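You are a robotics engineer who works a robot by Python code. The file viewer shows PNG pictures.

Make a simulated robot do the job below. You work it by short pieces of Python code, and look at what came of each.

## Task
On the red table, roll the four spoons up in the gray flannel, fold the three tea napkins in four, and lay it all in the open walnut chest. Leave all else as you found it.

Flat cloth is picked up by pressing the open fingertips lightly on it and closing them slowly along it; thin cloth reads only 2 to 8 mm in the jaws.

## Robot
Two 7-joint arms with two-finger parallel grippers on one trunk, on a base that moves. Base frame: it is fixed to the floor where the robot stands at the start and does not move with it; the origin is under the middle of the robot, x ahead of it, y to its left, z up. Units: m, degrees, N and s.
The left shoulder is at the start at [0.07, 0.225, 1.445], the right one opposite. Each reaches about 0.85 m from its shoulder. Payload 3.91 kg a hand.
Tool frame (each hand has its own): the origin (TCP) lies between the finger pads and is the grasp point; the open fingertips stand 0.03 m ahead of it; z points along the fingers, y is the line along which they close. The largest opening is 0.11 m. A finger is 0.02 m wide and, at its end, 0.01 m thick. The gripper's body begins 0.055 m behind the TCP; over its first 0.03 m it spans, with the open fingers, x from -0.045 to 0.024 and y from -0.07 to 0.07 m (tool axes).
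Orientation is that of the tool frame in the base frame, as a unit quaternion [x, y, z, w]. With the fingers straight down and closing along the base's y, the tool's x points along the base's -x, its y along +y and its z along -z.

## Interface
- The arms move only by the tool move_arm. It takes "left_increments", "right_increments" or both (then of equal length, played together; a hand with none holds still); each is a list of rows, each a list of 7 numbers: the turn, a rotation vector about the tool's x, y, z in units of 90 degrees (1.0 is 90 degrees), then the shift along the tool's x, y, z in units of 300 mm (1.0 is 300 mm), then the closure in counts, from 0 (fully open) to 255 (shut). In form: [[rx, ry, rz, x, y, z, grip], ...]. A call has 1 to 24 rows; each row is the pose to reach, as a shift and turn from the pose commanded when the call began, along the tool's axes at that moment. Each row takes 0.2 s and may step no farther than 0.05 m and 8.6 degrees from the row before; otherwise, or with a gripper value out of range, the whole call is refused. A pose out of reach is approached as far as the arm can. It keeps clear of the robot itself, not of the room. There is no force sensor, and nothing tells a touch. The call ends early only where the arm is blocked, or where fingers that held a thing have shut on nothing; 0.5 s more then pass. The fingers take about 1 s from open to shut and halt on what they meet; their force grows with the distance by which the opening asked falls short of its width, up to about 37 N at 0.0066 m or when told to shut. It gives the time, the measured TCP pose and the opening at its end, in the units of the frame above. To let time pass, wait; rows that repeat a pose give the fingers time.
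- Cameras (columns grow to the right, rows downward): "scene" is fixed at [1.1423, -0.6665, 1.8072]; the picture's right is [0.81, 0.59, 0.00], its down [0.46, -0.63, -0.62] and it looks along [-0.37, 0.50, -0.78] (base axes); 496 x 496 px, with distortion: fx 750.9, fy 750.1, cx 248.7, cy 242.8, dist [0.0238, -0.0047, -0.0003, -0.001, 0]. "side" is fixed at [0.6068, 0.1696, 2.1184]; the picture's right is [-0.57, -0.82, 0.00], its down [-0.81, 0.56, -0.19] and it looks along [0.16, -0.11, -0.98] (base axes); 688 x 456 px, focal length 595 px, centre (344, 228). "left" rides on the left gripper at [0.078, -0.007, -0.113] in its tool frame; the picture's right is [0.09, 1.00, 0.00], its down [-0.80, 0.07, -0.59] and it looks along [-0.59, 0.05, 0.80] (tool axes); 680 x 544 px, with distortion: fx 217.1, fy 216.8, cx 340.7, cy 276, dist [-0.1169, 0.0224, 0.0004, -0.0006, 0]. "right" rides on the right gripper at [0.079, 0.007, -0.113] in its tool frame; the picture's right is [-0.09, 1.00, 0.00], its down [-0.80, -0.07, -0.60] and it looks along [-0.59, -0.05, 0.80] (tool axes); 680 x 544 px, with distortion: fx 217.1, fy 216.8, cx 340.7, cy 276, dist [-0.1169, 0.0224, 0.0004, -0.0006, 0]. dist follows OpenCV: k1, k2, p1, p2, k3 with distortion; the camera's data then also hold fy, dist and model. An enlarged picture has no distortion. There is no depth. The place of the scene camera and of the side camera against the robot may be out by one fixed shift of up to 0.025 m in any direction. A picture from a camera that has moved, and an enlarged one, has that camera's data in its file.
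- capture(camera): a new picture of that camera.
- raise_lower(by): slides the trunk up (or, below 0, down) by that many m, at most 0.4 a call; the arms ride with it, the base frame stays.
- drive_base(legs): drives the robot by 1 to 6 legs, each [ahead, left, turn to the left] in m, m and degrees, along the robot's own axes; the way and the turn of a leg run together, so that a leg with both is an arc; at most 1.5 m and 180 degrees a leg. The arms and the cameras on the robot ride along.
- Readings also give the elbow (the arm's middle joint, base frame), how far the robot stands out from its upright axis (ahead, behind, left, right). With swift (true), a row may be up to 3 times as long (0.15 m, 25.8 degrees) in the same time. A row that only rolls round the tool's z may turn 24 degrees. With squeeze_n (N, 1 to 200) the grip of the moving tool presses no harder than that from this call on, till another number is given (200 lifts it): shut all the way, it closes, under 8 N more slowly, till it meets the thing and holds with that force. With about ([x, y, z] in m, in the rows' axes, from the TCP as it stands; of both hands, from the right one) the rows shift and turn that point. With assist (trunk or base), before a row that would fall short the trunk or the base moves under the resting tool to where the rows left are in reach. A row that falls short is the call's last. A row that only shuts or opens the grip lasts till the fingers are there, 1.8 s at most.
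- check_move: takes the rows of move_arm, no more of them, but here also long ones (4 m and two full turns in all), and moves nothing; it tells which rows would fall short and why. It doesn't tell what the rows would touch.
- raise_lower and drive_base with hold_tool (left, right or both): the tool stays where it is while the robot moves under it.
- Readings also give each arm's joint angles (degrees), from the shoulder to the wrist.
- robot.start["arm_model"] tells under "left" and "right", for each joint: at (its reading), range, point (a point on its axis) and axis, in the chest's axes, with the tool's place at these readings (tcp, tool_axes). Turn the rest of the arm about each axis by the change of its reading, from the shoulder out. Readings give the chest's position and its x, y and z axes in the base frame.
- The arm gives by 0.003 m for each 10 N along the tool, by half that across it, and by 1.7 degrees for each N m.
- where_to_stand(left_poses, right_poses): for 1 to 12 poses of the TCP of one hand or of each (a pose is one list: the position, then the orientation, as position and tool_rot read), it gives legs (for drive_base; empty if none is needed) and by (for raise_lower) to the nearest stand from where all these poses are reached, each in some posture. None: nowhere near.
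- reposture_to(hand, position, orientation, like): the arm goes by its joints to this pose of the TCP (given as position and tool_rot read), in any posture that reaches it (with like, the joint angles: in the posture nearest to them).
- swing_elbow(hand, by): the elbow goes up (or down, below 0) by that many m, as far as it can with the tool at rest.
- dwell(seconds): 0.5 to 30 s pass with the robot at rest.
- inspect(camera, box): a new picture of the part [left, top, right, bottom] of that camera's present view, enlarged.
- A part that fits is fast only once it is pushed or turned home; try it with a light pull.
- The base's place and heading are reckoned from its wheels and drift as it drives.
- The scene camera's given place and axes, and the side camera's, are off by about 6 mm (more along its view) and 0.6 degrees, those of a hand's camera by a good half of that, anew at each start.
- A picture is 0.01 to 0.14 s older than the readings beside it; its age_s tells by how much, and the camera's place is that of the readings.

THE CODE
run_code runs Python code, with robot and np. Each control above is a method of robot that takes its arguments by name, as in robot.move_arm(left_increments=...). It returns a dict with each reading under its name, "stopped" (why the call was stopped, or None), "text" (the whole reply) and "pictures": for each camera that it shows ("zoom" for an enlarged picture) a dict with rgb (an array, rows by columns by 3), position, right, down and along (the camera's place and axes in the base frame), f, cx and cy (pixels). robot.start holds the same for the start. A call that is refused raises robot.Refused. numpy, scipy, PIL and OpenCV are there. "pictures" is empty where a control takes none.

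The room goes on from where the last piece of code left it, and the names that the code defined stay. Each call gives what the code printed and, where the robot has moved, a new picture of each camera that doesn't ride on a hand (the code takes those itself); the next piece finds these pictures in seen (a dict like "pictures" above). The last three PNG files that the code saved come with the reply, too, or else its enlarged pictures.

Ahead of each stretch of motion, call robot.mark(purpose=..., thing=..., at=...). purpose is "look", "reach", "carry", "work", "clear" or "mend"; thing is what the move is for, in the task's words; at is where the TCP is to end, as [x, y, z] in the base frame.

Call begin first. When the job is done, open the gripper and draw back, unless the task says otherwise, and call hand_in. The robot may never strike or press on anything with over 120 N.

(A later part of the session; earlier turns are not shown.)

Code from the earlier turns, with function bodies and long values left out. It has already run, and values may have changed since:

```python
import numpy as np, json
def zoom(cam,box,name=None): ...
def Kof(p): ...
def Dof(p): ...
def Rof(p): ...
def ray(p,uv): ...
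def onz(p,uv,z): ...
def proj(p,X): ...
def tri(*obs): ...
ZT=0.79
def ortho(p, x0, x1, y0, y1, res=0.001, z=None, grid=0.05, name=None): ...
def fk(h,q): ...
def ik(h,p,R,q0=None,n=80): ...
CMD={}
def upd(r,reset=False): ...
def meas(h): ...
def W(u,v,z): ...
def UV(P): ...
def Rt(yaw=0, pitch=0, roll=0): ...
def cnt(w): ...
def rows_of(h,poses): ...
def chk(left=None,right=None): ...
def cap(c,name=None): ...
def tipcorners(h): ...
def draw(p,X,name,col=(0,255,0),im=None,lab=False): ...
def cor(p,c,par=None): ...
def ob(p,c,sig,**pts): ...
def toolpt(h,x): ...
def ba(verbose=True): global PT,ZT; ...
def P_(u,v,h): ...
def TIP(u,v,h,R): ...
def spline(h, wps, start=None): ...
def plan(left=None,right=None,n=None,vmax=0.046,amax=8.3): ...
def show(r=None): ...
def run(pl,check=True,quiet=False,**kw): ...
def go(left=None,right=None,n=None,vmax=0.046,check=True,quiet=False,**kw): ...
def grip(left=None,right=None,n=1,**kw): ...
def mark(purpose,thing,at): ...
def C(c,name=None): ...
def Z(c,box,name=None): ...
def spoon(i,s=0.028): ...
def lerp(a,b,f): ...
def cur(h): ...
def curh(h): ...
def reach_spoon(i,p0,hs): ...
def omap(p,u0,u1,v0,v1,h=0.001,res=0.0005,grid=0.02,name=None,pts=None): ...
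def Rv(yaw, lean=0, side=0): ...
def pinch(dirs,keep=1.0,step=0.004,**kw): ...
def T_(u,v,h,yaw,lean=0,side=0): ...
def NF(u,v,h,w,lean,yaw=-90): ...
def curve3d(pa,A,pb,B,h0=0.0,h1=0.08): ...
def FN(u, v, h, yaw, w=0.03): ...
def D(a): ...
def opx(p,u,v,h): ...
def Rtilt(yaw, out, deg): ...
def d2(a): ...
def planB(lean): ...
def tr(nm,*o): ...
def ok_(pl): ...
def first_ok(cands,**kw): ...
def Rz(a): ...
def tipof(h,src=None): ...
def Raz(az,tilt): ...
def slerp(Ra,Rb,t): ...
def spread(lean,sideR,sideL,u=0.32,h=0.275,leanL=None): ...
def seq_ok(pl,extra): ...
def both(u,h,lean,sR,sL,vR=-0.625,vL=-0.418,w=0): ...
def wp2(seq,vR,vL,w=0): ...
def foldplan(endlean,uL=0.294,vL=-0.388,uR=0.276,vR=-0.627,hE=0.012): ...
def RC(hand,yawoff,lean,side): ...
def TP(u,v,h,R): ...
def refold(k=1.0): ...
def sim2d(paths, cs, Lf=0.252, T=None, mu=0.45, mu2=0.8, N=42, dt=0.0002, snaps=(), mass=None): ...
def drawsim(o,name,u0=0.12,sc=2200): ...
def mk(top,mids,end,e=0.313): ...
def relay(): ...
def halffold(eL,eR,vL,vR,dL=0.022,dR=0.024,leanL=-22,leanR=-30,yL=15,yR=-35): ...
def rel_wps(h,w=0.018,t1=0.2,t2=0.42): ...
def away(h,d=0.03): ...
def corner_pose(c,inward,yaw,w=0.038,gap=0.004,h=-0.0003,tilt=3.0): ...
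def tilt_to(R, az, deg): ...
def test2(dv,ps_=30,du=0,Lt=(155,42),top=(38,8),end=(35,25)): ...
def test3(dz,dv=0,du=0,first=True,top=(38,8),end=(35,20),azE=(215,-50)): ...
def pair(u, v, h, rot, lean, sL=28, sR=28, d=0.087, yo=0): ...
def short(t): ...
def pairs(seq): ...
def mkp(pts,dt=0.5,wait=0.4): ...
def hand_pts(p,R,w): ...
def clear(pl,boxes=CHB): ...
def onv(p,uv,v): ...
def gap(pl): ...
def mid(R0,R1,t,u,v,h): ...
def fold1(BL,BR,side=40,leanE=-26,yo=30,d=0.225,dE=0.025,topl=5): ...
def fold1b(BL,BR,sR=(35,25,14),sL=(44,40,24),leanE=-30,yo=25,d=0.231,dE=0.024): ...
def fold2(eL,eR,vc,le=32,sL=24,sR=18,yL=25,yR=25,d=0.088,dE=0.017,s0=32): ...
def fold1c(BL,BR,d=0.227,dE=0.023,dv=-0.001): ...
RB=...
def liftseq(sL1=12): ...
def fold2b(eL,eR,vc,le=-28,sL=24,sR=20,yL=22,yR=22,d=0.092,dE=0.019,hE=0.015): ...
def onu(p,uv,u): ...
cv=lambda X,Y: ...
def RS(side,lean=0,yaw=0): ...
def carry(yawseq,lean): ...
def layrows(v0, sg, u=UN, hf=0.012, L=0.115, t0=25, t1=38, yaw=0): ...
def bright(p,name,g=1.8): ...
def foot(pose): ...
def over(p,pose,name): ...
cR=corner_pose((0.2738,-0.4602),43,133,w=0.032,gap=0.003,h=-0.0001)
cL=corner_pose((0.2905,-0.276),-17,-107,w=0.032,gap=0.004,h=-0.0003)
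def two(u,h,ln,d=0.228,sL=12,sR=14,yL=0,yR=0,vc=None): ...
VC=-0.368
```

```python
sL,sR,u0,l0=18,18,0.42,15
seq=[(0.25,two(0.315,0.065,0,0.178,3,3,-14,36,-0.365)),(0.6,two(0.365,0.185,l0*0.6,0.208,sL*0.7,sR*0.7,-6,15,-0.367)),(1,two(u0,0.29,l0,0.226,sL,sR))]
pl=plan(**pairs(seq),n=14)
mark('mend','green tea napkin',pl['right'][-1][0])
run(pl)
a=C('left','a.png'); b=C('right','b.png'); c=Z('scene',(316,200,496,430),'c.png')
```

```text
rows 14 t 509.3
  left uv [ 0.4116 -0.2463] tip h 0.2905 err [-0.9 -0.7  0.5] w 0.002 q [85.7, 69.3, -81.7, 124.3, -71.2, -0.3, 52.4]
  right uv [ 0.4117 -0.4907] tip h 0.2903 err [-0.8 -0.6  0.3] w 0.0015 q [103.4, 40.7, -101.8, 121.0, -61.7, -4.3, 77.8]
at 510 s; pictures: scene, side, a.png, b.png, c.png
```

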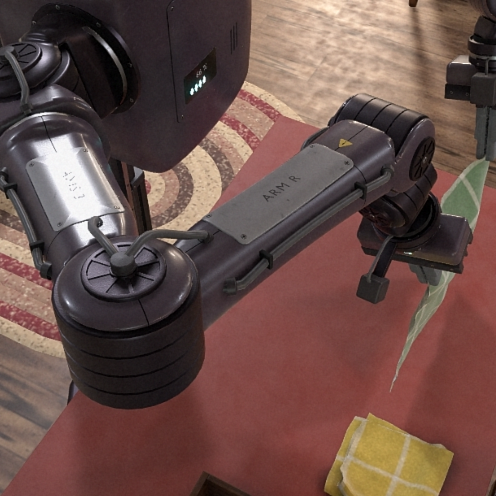

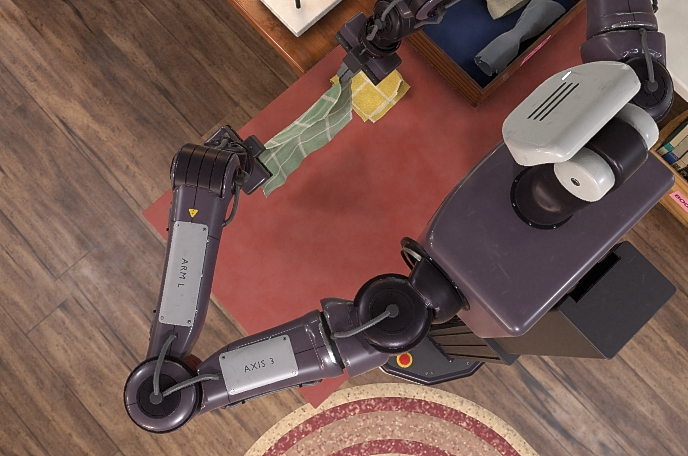

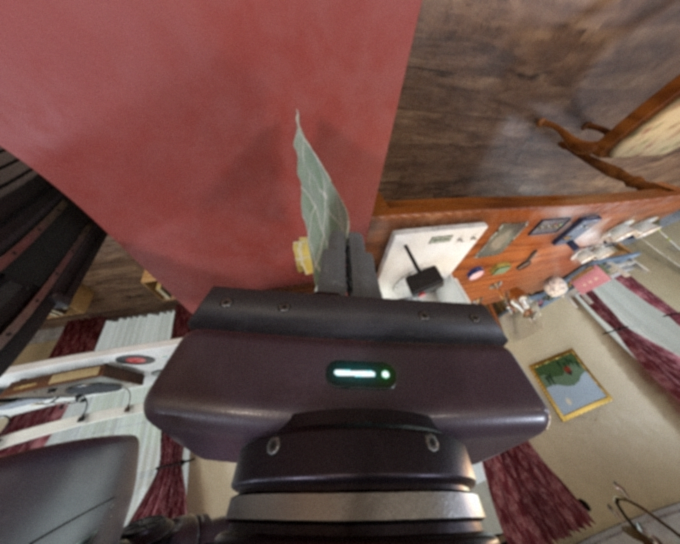

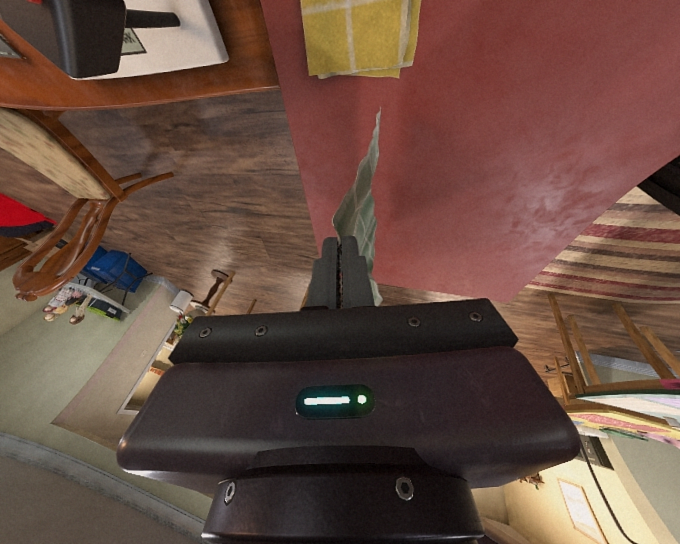

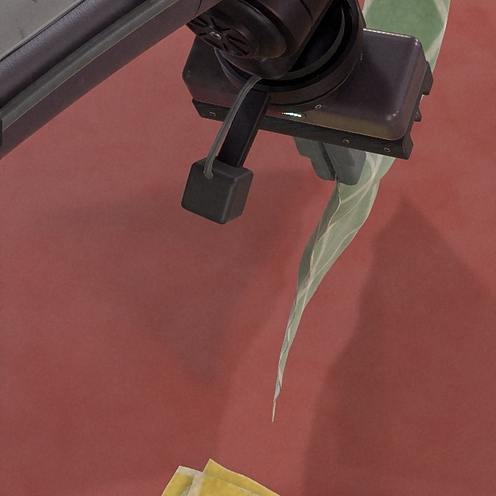

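```python
s=Z('side',(235,55,385,205),'s.png')
tr('BR',(c,(273,422)),(b,(380,108)))
zl=Z('left',(260,90,380,250),'zl.png')
fs_=C('side')
tr('BL',(a,(297,109)),(fs_,(266,198)))
```

```text
BR [ 0.4261 -0.4965  0.0156] [0.0023, 0.0023]
BL [ 0.4108 -0.2387  0.0276] [0.0001, 0.0001]
at 512 s; pictures: s.png, zl.png
```

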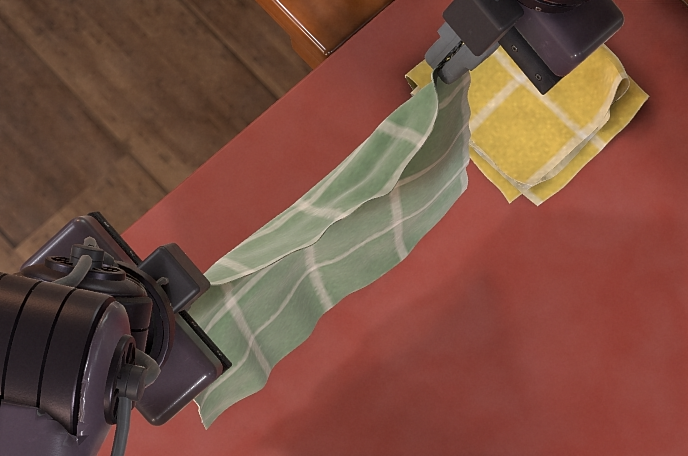

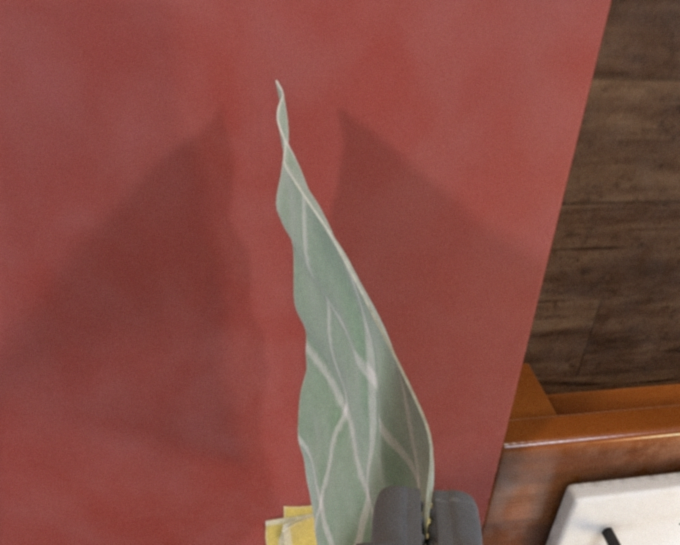

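```python
S=[(0.16,0.412,0.266,15),(0.34,0.386,0.24,14),(0.57,0.343,0.20,12),(0.8,0.303,0.158,9),(1,0.277,0.118,5)]
pl=plan(**pairs([(t,two(u,h,ln,0.228,18,18)) for t,u,h,ln in S]),n=11)
print(ok_(pl))
mark('mend','green tea napkin',pl['right'][-1][0])
run(pl)
a=C('left','a.png'); b=C('right','b.png'); s=Z('side',(235,100,415,280),'s.png')
```

```text
OK
rows 11 t 514.5
  left uv [ 0.2735 -0.2445] tip h 0.1187 err [-1.   0.1  0.7] w 0.002 q [64.2, 76.3, -99.3, 130.5, -48.8, -17.4, 41.7]
  right uv [ 0.2734 -0.4921] tip h 0.1181 err [-0.9 -1.   0. ] w 0.0015 q [81.2, 39.9, -116.5, 126.4, -46.1, -25.5, 73.2]
at 515 s; pictures: scene, side, a.png, b.png, s.png
```

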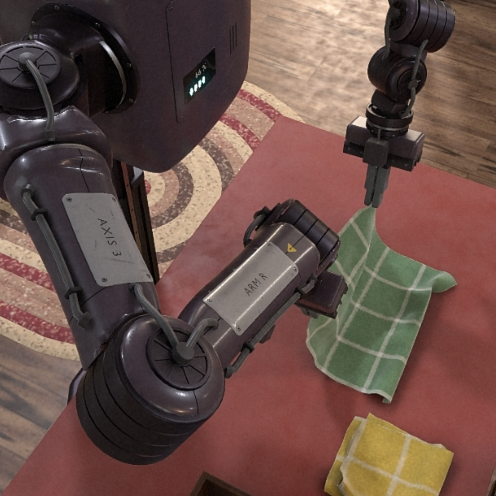

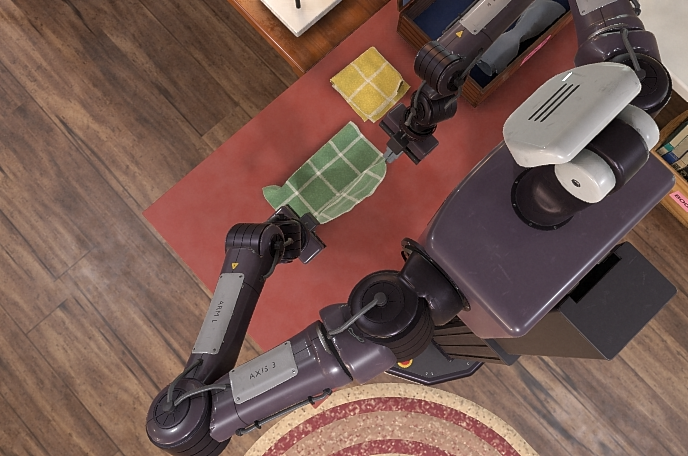

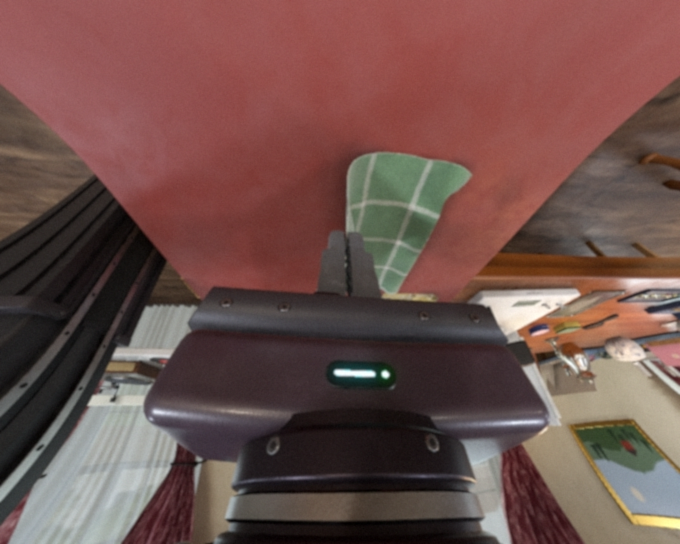

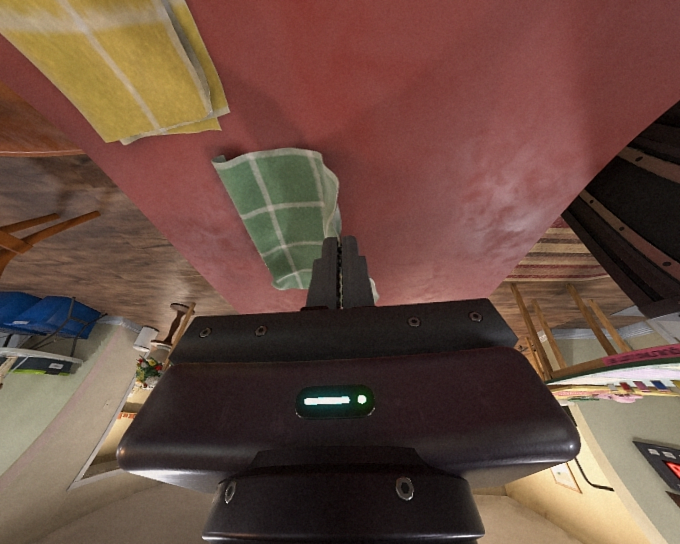

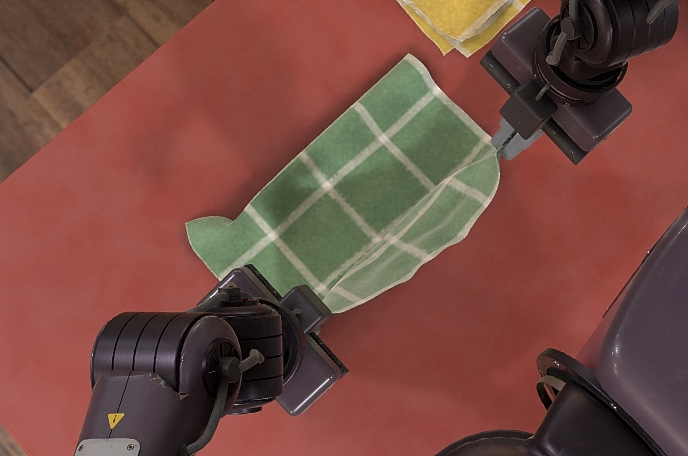

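```python
c=Z('scene',(330,245,480,415),'c.png'); zr=Z('right',(195,130,345,300),'zr.png')
_=omap(s,0.24,0.46,-0.54,-0.2,h=0.003,res=0.0004,name='o.png')
```

```text
at 515 s; pictures: c.png, zr.png, o.png
```

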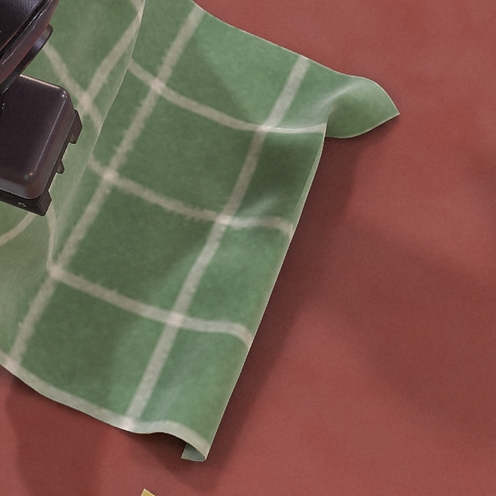

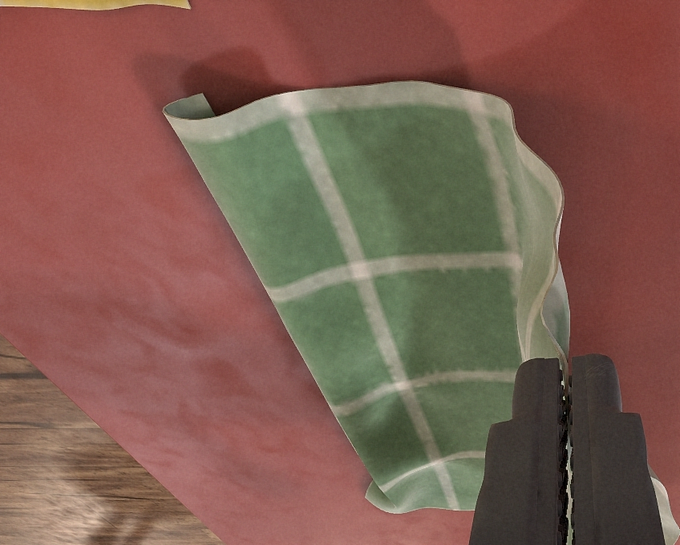

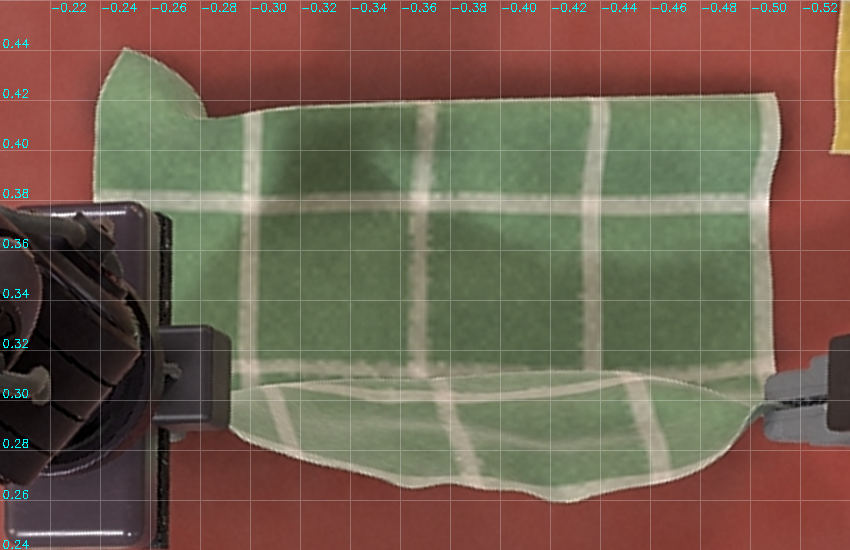

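```python
cands=[pairs([(0.5,two(0.262,0.15,l1,0.228,18,18)),(1,two(0.255,0.18,l2,0.228,18,18))]) for l1,l2 in((0,-4),(-4,-10),(-8,-16))]
pl=first_ok(cands,n=6)
mark('mend','green tea napkin',pl['right'][-1][0])
run(pl)
c=Z('scene',(310,230,480,415),'c.png'); b=C('right','b.png'); s=Z('side',(235,100,415,280),'s.png')
```

```text
0 6 OK
rows 6 t 516.2
  left uv [ 0.2555 -0.2452] tip h 0.1807 err [-1.4 -0.6  0.7] w 0.002 q [71.8, 77.7, -91.9, 136.3, -65.7, -3.8, 55.3]
  right uv [ 0.2559 -0.4922] tip h 0.1800 err [-0.9 -1.  -0. ] w 0.0015 q [89.2, 41.1, -109.8, 132.0, -56.8, -9.3, 85.8]
at 517 s; pictures: scene, side, c.png, b.png, s.png
```

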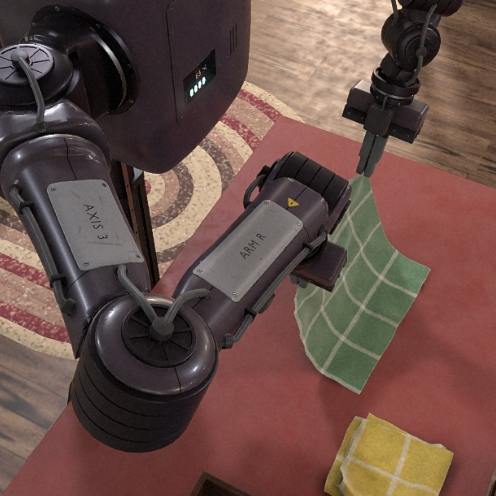

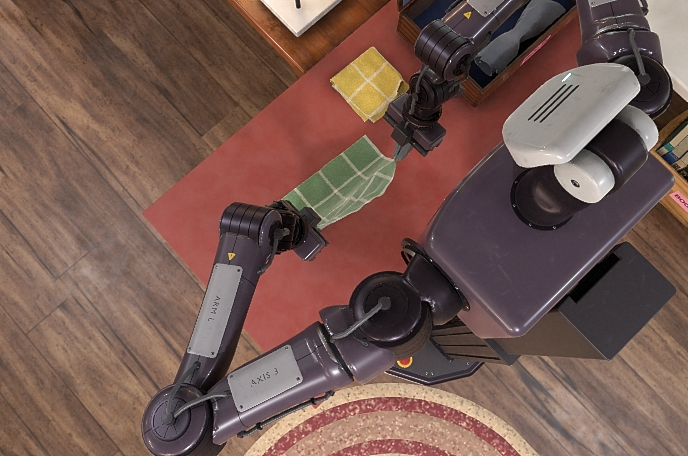

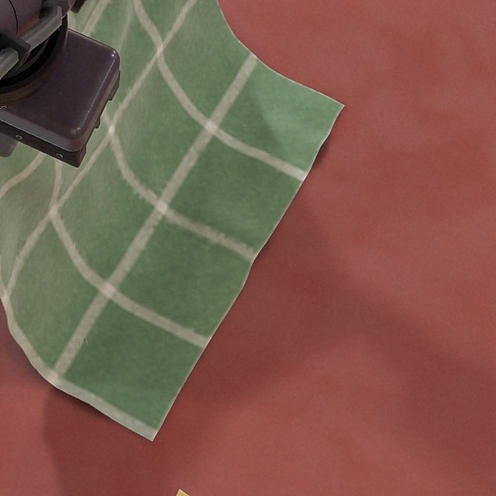

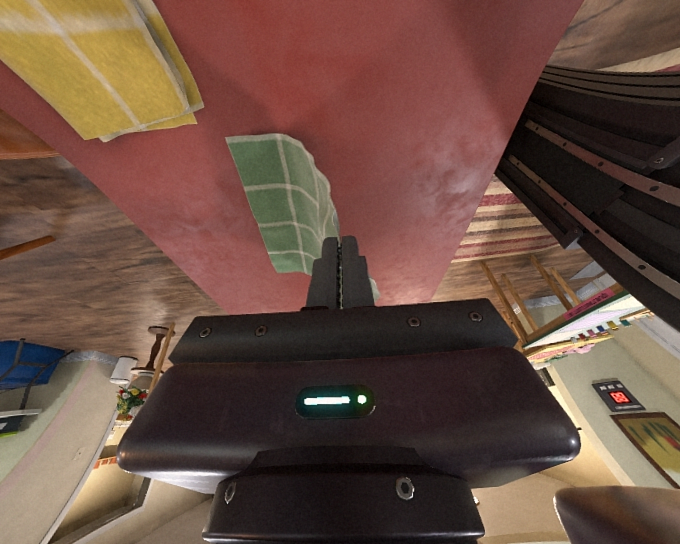

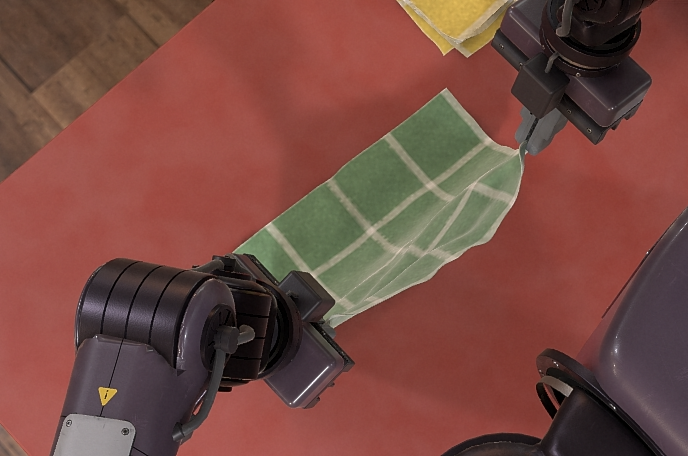

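```python
BR_=tr('BR',(c,(154,441)),(s,(446,89)),(b,(225,137)))
BL_=UV(onz(c,(345,105),ZT+0.001));print(BL_, UV(onz(c,(154,441),ZT+0.001)))
a=C('left','a.png'); zl=Z('left',(320,110,500,290),'zl.png')
```

```text
BR [ 0.3752 -0.5127  0.0004] [0.0006, 0.0014, 0.0017]
[ 0.393  -0.2402  0.8009] [ 0.3753 -0.5123  0.8009]
at 517 s; pictures: a.png, zl.png
```

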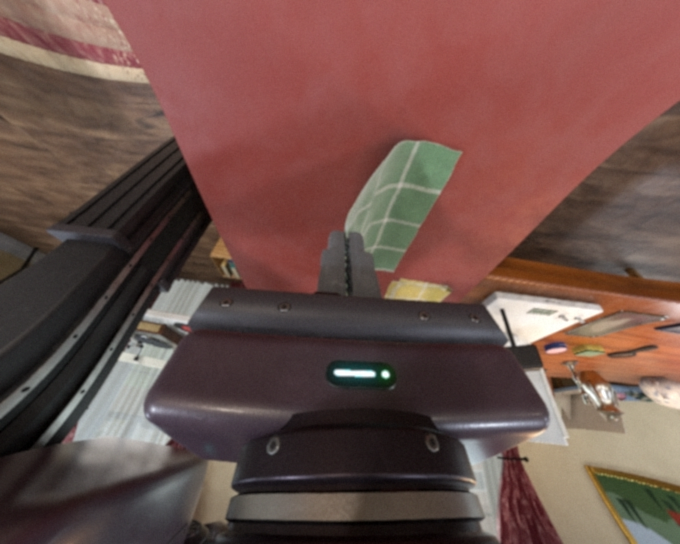

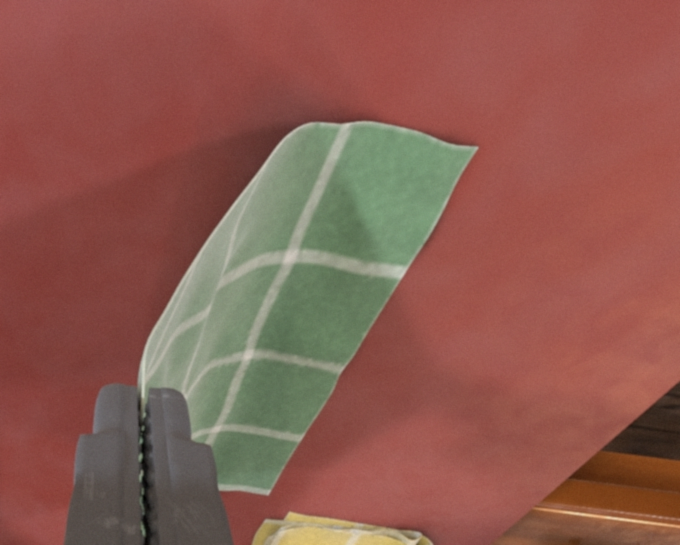

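```python
def fold1d(BL,BR,d=0.23,dE=0.02,sE=(14,12),leanE=-28):
    c=(BL[:2]+BR[:2])/2;q=BL[:2]-BR[:2];rot=np.degrees(np.arctan2(q[1],q[0]))-90;n=d2(rot);o=d2(rot+90)*d/2
    S=[(0.16,-0.13,0.14,-4,0),(0.32,-0.123,0.106,-7,0.03),(0.49,-0.102,0.077,leanE*0.5,0.15),(0.67,-0.073,0.047,leanE*0.8,0.4),(0.84,-0.045,0.024,leanE,0.72),(1,-dE,0.012,leanE,1)]
    l=[(t,*TP(*(c+n*x+o),h,RC('left',rot+25*y,ln,-lerp(18,sE[0],y))),0) for t,x,h,ln,y in S]
    r=[(t,*TP(*(c+n*x-o),h,RC('right',rot-22*y,ln,lerp(18,sE[1],y))),0) for t,x,h,ln,y in S]
    return dict(left=l,right=r)
YB={'yellow':[(0.38,0.53),(-0.68,-0.53),(0,0.035)],'table':RB['table']}
pl=first_ok([fold1d(BL_,BR_)],n=13)
print(clear(pl,YB),clear(pl))
mark('mend','green tea napkin',pl['right'][-1][0])
run(pl)
a=Z('left',(200,60,480,330),'a.png'); b=Z('right',(200,60,480,330),'b.png'); s=Z('side',(235,100,415,280),'s.png')
```

```text
0 13 OK
{('left', 'table'): (0.0052, 12), ('right', 'table'): (0.0055, 12), ('right', 'yellow'): (0.0101, 12)} {}
rows 13 t 519.9
  left uv [ 0.3806 -0.2493] tip h 0.0123 err [-1.1 -0.7  0.3] w 0.002 q [60.6, 40.2, -96.4, 70.7, -64.7, 17.6, 52.7]
  right uv [ 0.3655 -0.502 ] tip h 0.0118 err [-0.8 -0.6 -0.2] w 0.0015 q [68.4, 26.3, -111.5, 77.2, -49.5, 17.2, 79.5]
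at 520 s; pictures: scene, side, a.png, b.png, s.png
```

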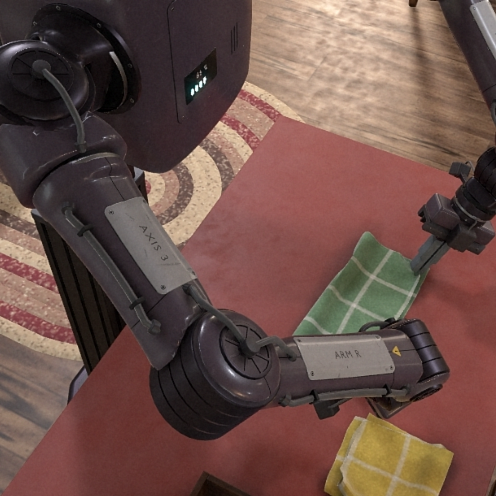

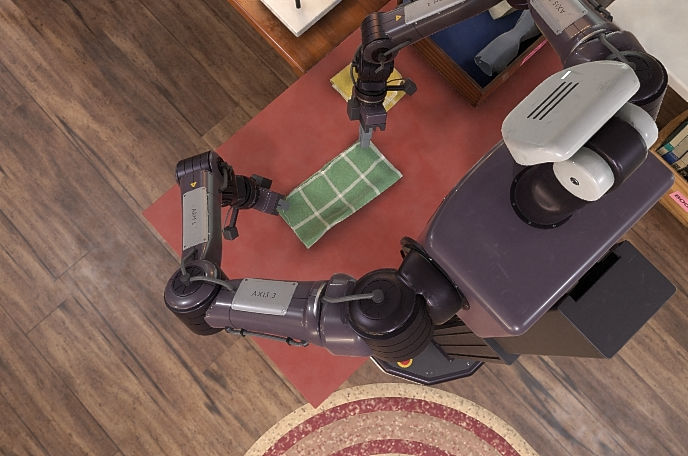

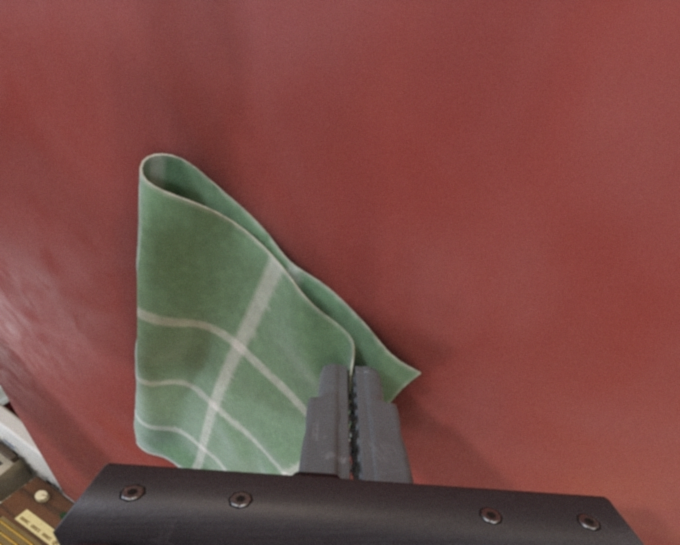

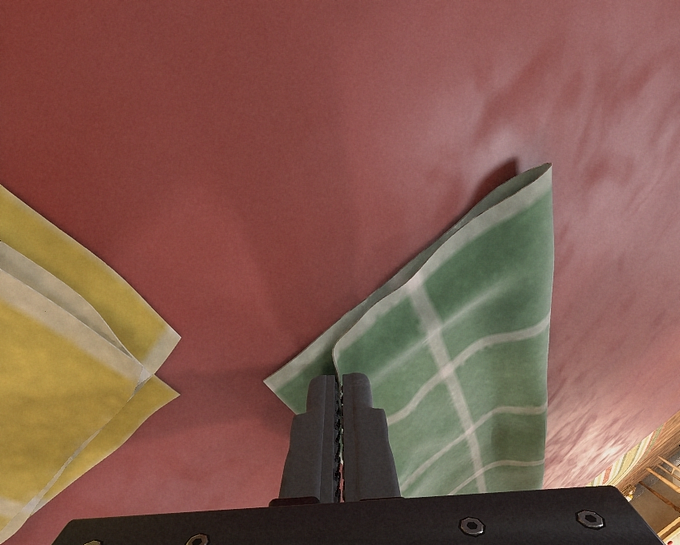

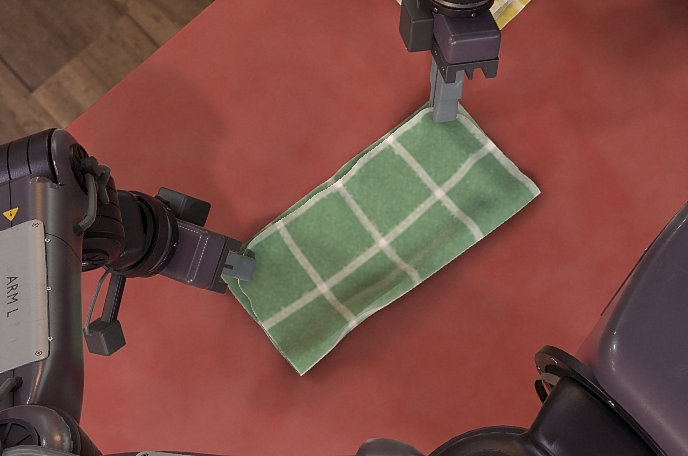

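```python
c=Z('scene',(335,215,445,325),'c.png')
print(UV(onz(s,(303,376),ZT+0.008)),UV(onz(s,(540,192),ZT+0.008)))
tr('fold end',(s,(303,376)),(a,(143,160)))
print('BL',UV(onz(a,(421,374),ZT+0.001)))
_=omap(s,0.22,0.44,-0.54,-0.2,h=0.006,res=0.0004,name='o.png')
```

```text
[ 0.2633 -0.2336  0.8079] [ 0.2425 -0.5053  0.8079]
fold end [ 0.2629 -0.2337  0.0133] [0.0007, 0.0007]
BL [ 0.3918 -0.239   0.8009]
at 520 s; pictures: c.png, o.png
```

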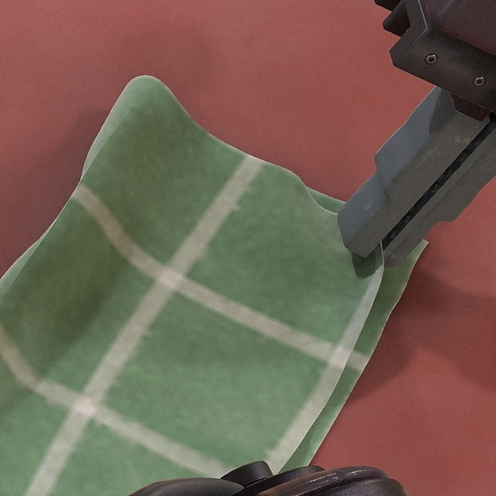

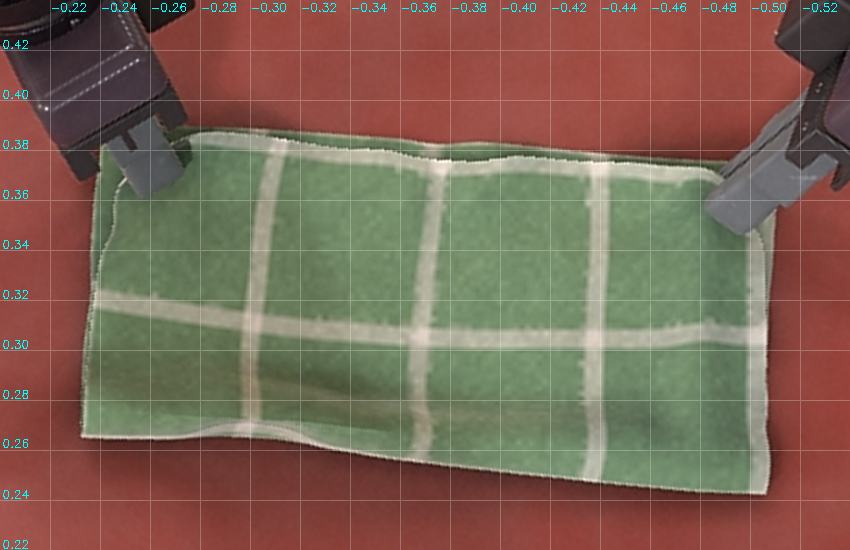

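```python
cN=corner_pose((0.263,-0.2335),-47,43,w=0.038,gap=0.004,h=0.0)
cF=corner_pose((0.392,-0.239),-137,-227,w=0.04,gap=0.004,h=-0.0003)
def mkchain(taz=165,tdeg=42,V=-0.415,uH=0.36,lH=10):
    LT=(*TP(0.287,-0.258,0.012,tilt_to(Rt(22),taz,tdeg)),0)
    R_=[(*rel_wps('right')[1][1:3],0.02),(*TP(0.32,-0.38,0.07,Rt(55)),0.03),cN(0.04),cN(),LT,LT,LT]
    L_=[(*rel_wps('left')[1][1:3],0.02),(*TP(0.45,-0.17,0.07,Rt(-140)),0.03),(*TP(0.46,-0.16,0.07,Rt(-200)),0.04),(*TP(0.46,-0.16,0.07,Rt(-200)),0.04),(*TP(0.46,-0.16,0.07,Rt(-200)),0.04),cF(0.04),cF()]
    seq=[pair(0.328,-0.285,0.085,-72,0,12,38,d=0.086),pair(0.335,-0.325,0.16,-50,4,22,37,d=0.088),pair(0.345,-0.37,0.23,-22,8,28,34,d=0.09),pair(uH,V,0.274,0,lH,30,32,d=0.09),
         pair(uH+0.06,V,0.225,0,lH+5,30,32,d=0.09),pair(uH+0.125,V,0.17,0,20,30,32,d=0.09),pair(uH+0.125,V,0.115,0,24,30,32,d=0.09),pair(uH+0.07,V,0.047,0,29,27,24,d=0.088,yo=15),pair(uH+0.015,V,0.015,0,32,24,18,d=0.088,yo=25)]
    return dict(left=L_+[p[0] for p in seq],right=R_+[p[1] for p in seq])
ch=mkchain()
print(chk(**ch)[:900]);print(gap(ch));print(clear(ch,YB))
```

```text
right hand would fall short: row 3, 4, 5, 6, 7, 8 (row 3: the arm would meet the robot's body; short by 0.046 m and 4.0 degrees; another posture of the arm reaches the last pose; with assist the robot looks for a place from which the rows are in reach)
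[0.208 0.14  0.066 0.067 0.136 0.028 0.029 0.068 0.071 0.073 0.073 0.073
 0.073 0.073 0.067 0.06 ]
{('left', 'table'): (0.0, 6), ('right', 'yellow'): (0.0052, 0), ('right', 'table'): (0.0, 3)}
at 520 s; pictures: scene, side
```

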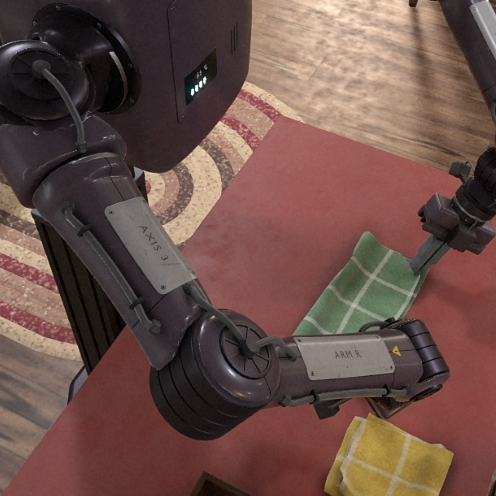

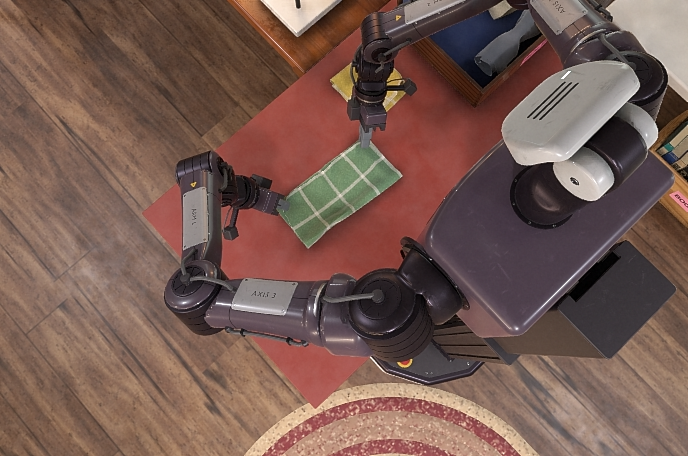

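```python
tr('fold end R',(s,(540,192)),(b,(551,164)))
cN=corner_pose((0.2425,-0.506),43,-47,w=0.038,gap=0.004,h=0.0)
cF=corner_pose((0.375,-0.5115),133,223,w=0.04,gap=0.004,h=-0.0003)
def mkchain(taz=-165,tdeg=42,V=-0.415,uH=0.36,lH=10):
    LT=(*TP(0.266,-0.484,0.012,tilt_to(Rt(-26),taz,tdeg)),0)
    L_=[(*rel_wps('left')[1][1:3],0.02),(*TP(0.32,-0.36,0.07,Rt(-58)),0.03),cN(0.04),cN(),LT,LT,LT]
    hv=(*TP(0.44,-0.58,0.085,Rt(200)),0.04)
    R_=[(*rel_wps('right')[1][1:3],0.02),(*TP(0.43,-0.57,0.08,Rt(140)),0.03),hv,hv,hv,cF(0.04),cF()]
    seq=[pair(0.312,-0.462,0.085,68,0,38,12,d=0.086),pair(0.325,-0.44,0.16,48,4,37,22,d=0.088),pair(0.343,-0.425,0.23,22,8,34,28,d=0.09),pair(uH,V,0.274,0,lH,32,30,d=0.09),
         pair(uH+0.06,V,0.225,0,lH+5,32,30,d=0.09),pair(uH+0.125,V,0.17,0,20,32,30,d=0.09),pair(uH+0.125,V,0.115,0,24,32,30,d=0.09),pair(uH+0.07,V,0.047,0,29,27,24,d=0.088,yo=15),pair(uH+0.015,V,0.015,0,32,24,18,d=0.088,yo=25)]
    return dict(left=L_+[p[0] for p in seq],right=R_+[p[1] for p in seq])
ch=mkchain()
print(chk(**ch)[:900]);print(gap(ch));print(clear(ch,YB),clear(ch))
```

```text
fold end R [ 0.2419 -0.5052  0.0098] [0.0005, 0.0005]
every row is in reach
[0.208 0.127 0.063 0.065 0.137 0.03  0.031 0.068 0.071 0.073 0.073 0.073
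 0.073 0.073 0.067 0.06 ]
{('left', 'table'): (0.0, 3), ('right', 'yellow'): (0.0, 6), ('right', 'table'): (0.0, 6)} {}
at 520 s; pictures: scene, side
```

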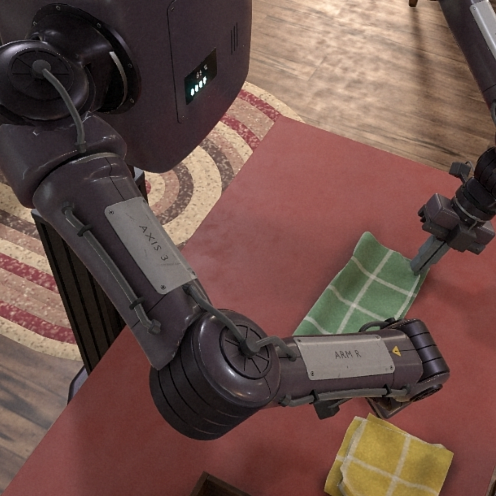

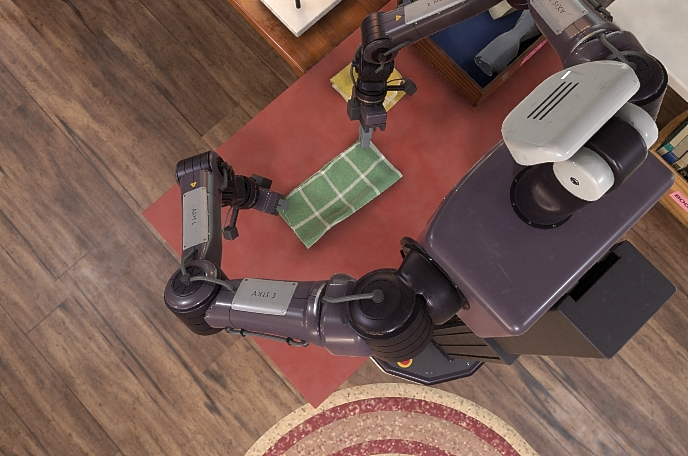

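```python
l=rel_wps('left',t1=0.12,t2=0.28)+[(0.62,*TP(0.335,-0.355,0.07,Rv(-58,-8,-4)),0.032),(1,*cN(0.04))]
r=rel_wps('right',t1=0.12,t2=0.28)+[(0.62,*TP(0.415,-0.55,0.08,Rv(122,-8,4)),0.032),(1,*TP(0.44,-0.575,0.085,Rt(172)),0.04)]
pl=plan(left=l,right=r,n=18)
print(len(pl['left']),ok_(pl),gap(pl).min(),clear(pl,YB))
mark('mend','green tea napkin',pl['left'][-1][0])
run(pl)
a=Z('left',(230,90,470,300),'a.png'); b=C('right','b.png'); over(a,cN(),'a.png')
```

```text
30 OK 0.071 {('left', 'table'): (0.0028, 2), ('right', 'yellow'): (0.0, 9), ('right', 'table'): (0.0031, 2)}
rows 30 t 528.0
  left uv [ 0.2509 -0.4976] tip h 0.0406 err [-1.3 -0.9  0.6] w 0.037 q [67.6, -1.5, -111.6, 93.1, -72.8, -25.7, 139.1]
  right uv [ 0.4393 -0.5757] tip h 0.0851 err [-0.6 -0.7  0.1] w 0.0385 q [93.9, 23.5, -128.9, 91.5, -52.3, 2.5, -14.4]
at 528 s; pictures: scene, side, b.png, a.png
```

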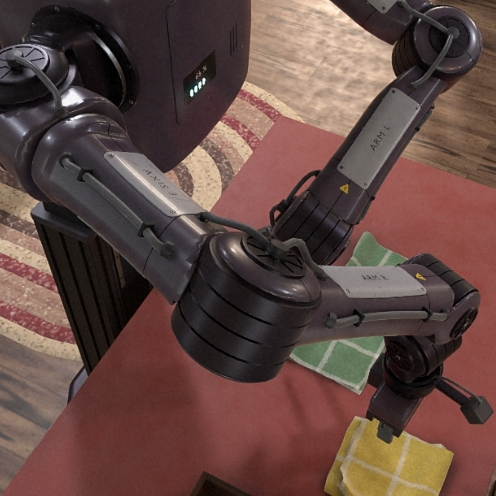

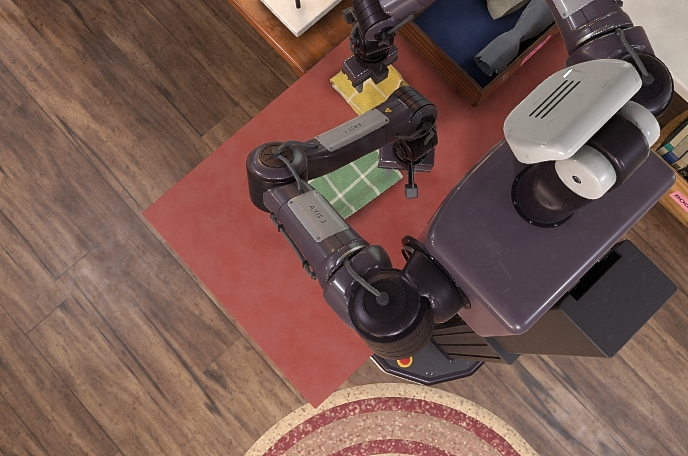

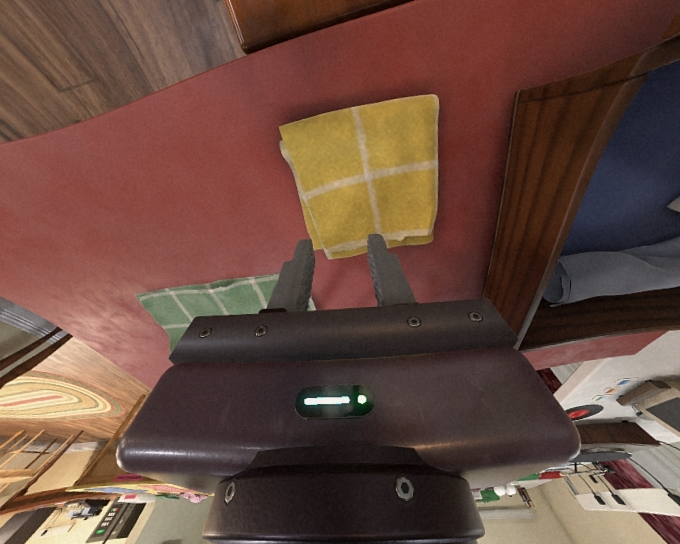

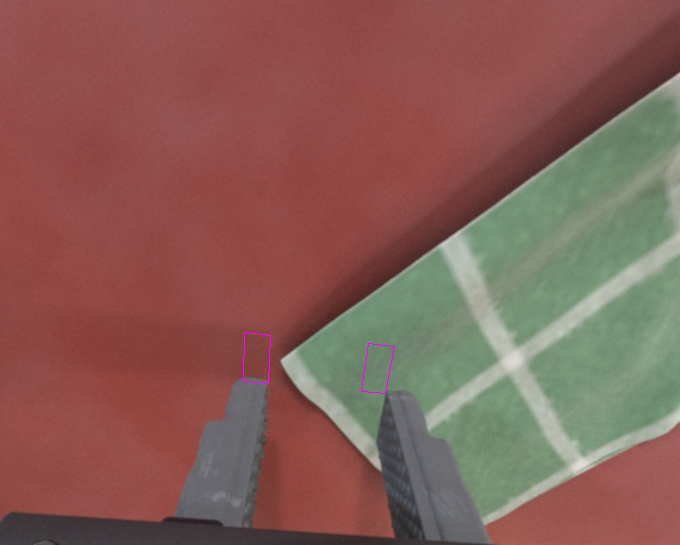

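```python
mark('mend','green tea napkin',cN()[0])
run({'left':[cN(0.02),cN(0.006),cN()]},quiet=True)
pinch({'left':D(43)},keep=0.9)
a=Z('left',(250,130,470,330),'a.png'); c=Z('scene',(310,335,390,415),'c.png')
```

```text
rows 10 t 531.4
  left uv [ 0.2615 -0.4876] tip h 0.0014 err [-1.8 -1.5  1.4] w 0.002 q [64.5, -0.4, -114.6, 87.4, -66.8, -26.8, 132.0]
  right uv [ 0.4391 -0.5755] tip h 0.0851 err [-0.8 -0.6  0.1] w 0.0385 q [93.9, 23.4, -128.9, 91.4, -52.4, 2.5, -14.4]
at 531 s; pictures: scene, side, a.png, c.png
```

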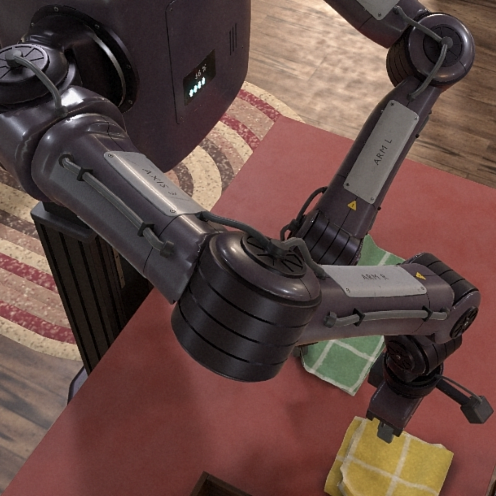

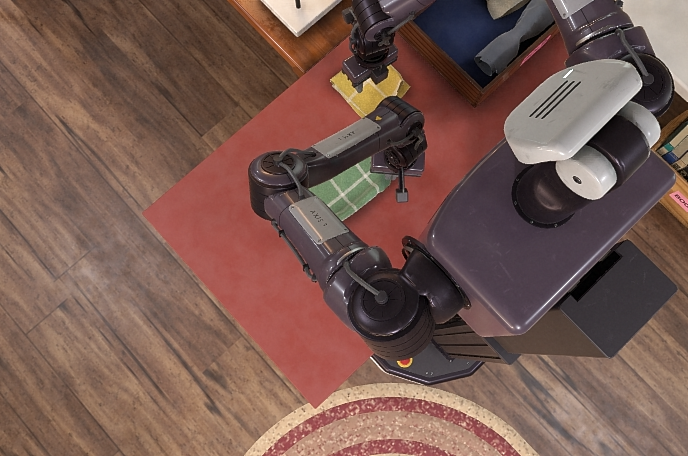

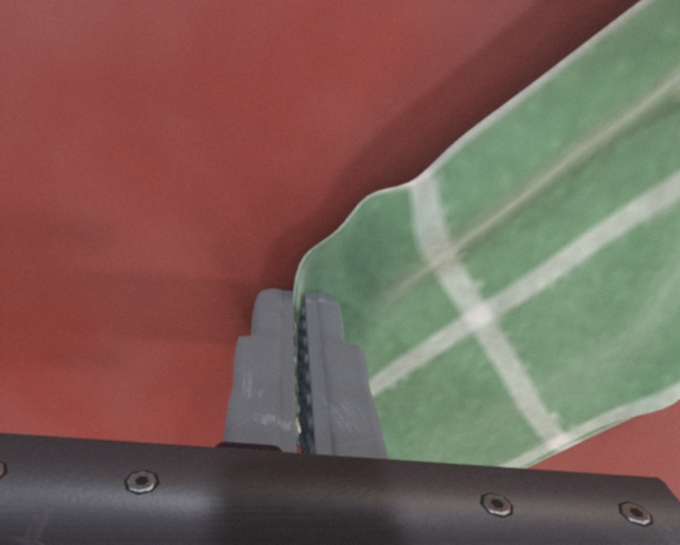

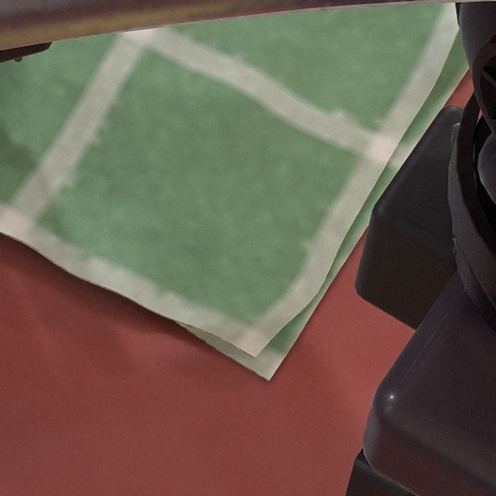

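```python
print(UV(onz(c,(270,381),ZT+0.001)),UV(onz(c,(256,358),ZT+0.005)),tipof('left'))
cF=corner_pose((0.3745,-0.5115),133,223,w=0.04,gap=0.004,h=-0.0003)
LT=(*TP(0.266,-0.485,0.012,tilt_to(Rt(-26),-165,42)),0)
l=[(0.75,*LT),(1,*LT)]
r=[(0.5,*TP(0.41,-0.55,0.07,Rt(200)),0.04),(1,*cF(0.035))]
pl=plan(left=l,right=r,n=11)
print(len(pl['left']),ok_(pl),gap(pl),clear(pl,YB))
mark('mend','green tea napkin',pl['right'][-1][0])
run(pl)
b=Z('right',(230,90,470,300),'b.png'); over(b,cF(),'b.png')
```

```text
[ 0.3682 -0.5197  0.8009] [ 0.3633 -0.5177  0.8049] [ 0.2647 -0.4853  0.    ]
11 OK [0.079 0.082 0.082 0.082 0.081 0.078 0.071 0.059 0.045 0.035 0.029] {('left', 'table'): (0.0, 0), ('right', 'yellow'): (0.0025, 9), ('right', 'table'): (0.0334, 10)}
rows 11 t 535.0
  left uv [ 0.245  -0.4909] tip h 0.0123 err [-1.5 -0.9  0.4] w 0.002 q [30.4, 2.2, -98.5, 84.8, -64.8, -100.2, 135.0]
  right uv [ 0.3634 -0.5009] tip h 0.0349 err [-1.2 -0.1 -0.1] w 0.0385 q [83.4, 16.3, -125.2, 93.4, -51.5, -6.2, -57.2]
at 535 s; pictures: scene, side, b.png
```

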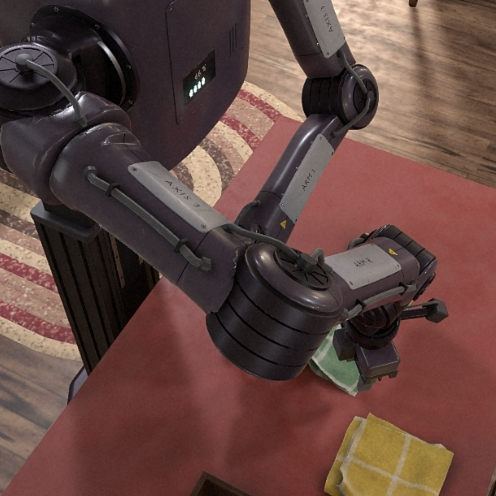

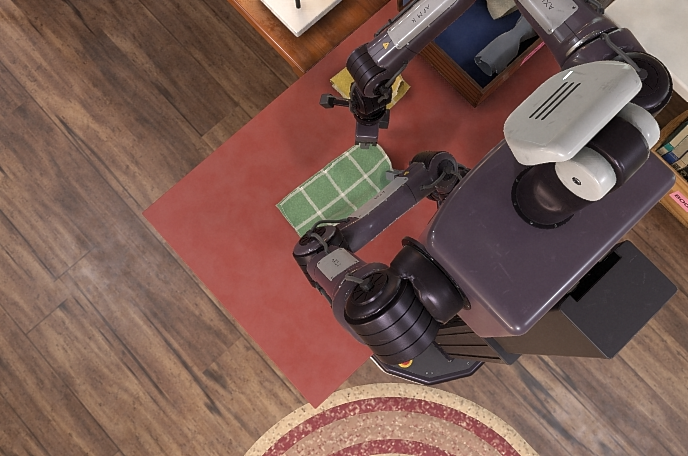

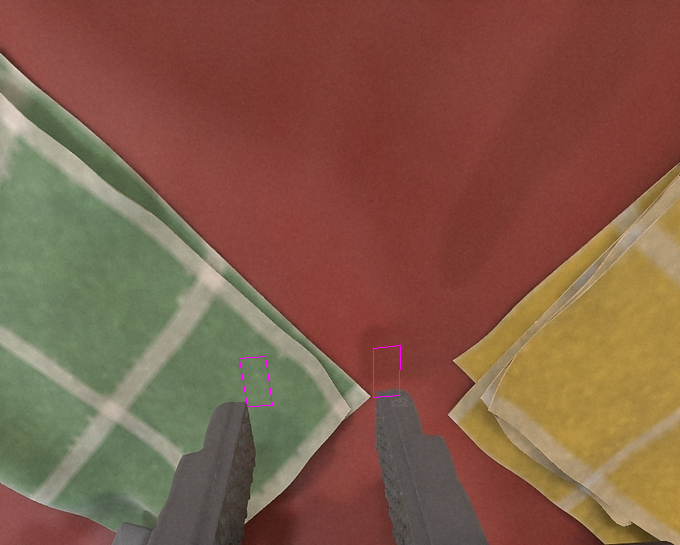

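```python
q1=UV(onz(b,(370,397),ZT+0.001));q2=UV(onz(b,(349,414),ZT+0.005));print(q1,q2)
cc=q1[:2]*0.7+q2[:2]*0.3
cF=corner_pose(cc,128,218,w=0.04,gap=0.0045,h=-0.0003)
over(b,cF(),'b0.png')
mark('mend','green tea napkin',cF()[0])
pl={'right':[cF(0.016),cF(0.005),cF()]};pl2=dict(pl,left=[(*CMD['left'],0)]*3);print(gap(pl2))
run(pl,quiet=True)
pinch({'right':D(128)},keep=0.9)
b=Z('right',(230,120,470,330),'b.png')
```

```text
[ 0.3699 -0.5194  0.8009] [ 0.3607 -0.5166  0.8049]
[0.026 0.026 0.027]
rows 10 t 538.9
  left uv [ 0.2452 -0.491 ] tip h 0.0123 err [-1.3 -1.   0.4] w 0.002 q [30.6, 2.1, -98.8, 84.6, -64.7, -99.9, 135.3]
  right uv [ 0.3484 -0.4948] tip h 0.0013 err [-0.2 -0.1  1.6] w 0.0027 q [76.9, 15.3, -124.2, 89.7, -50.3, -10.3, -54.4]
at 539 s; pictures: scene, side, b0.png, b.png
```

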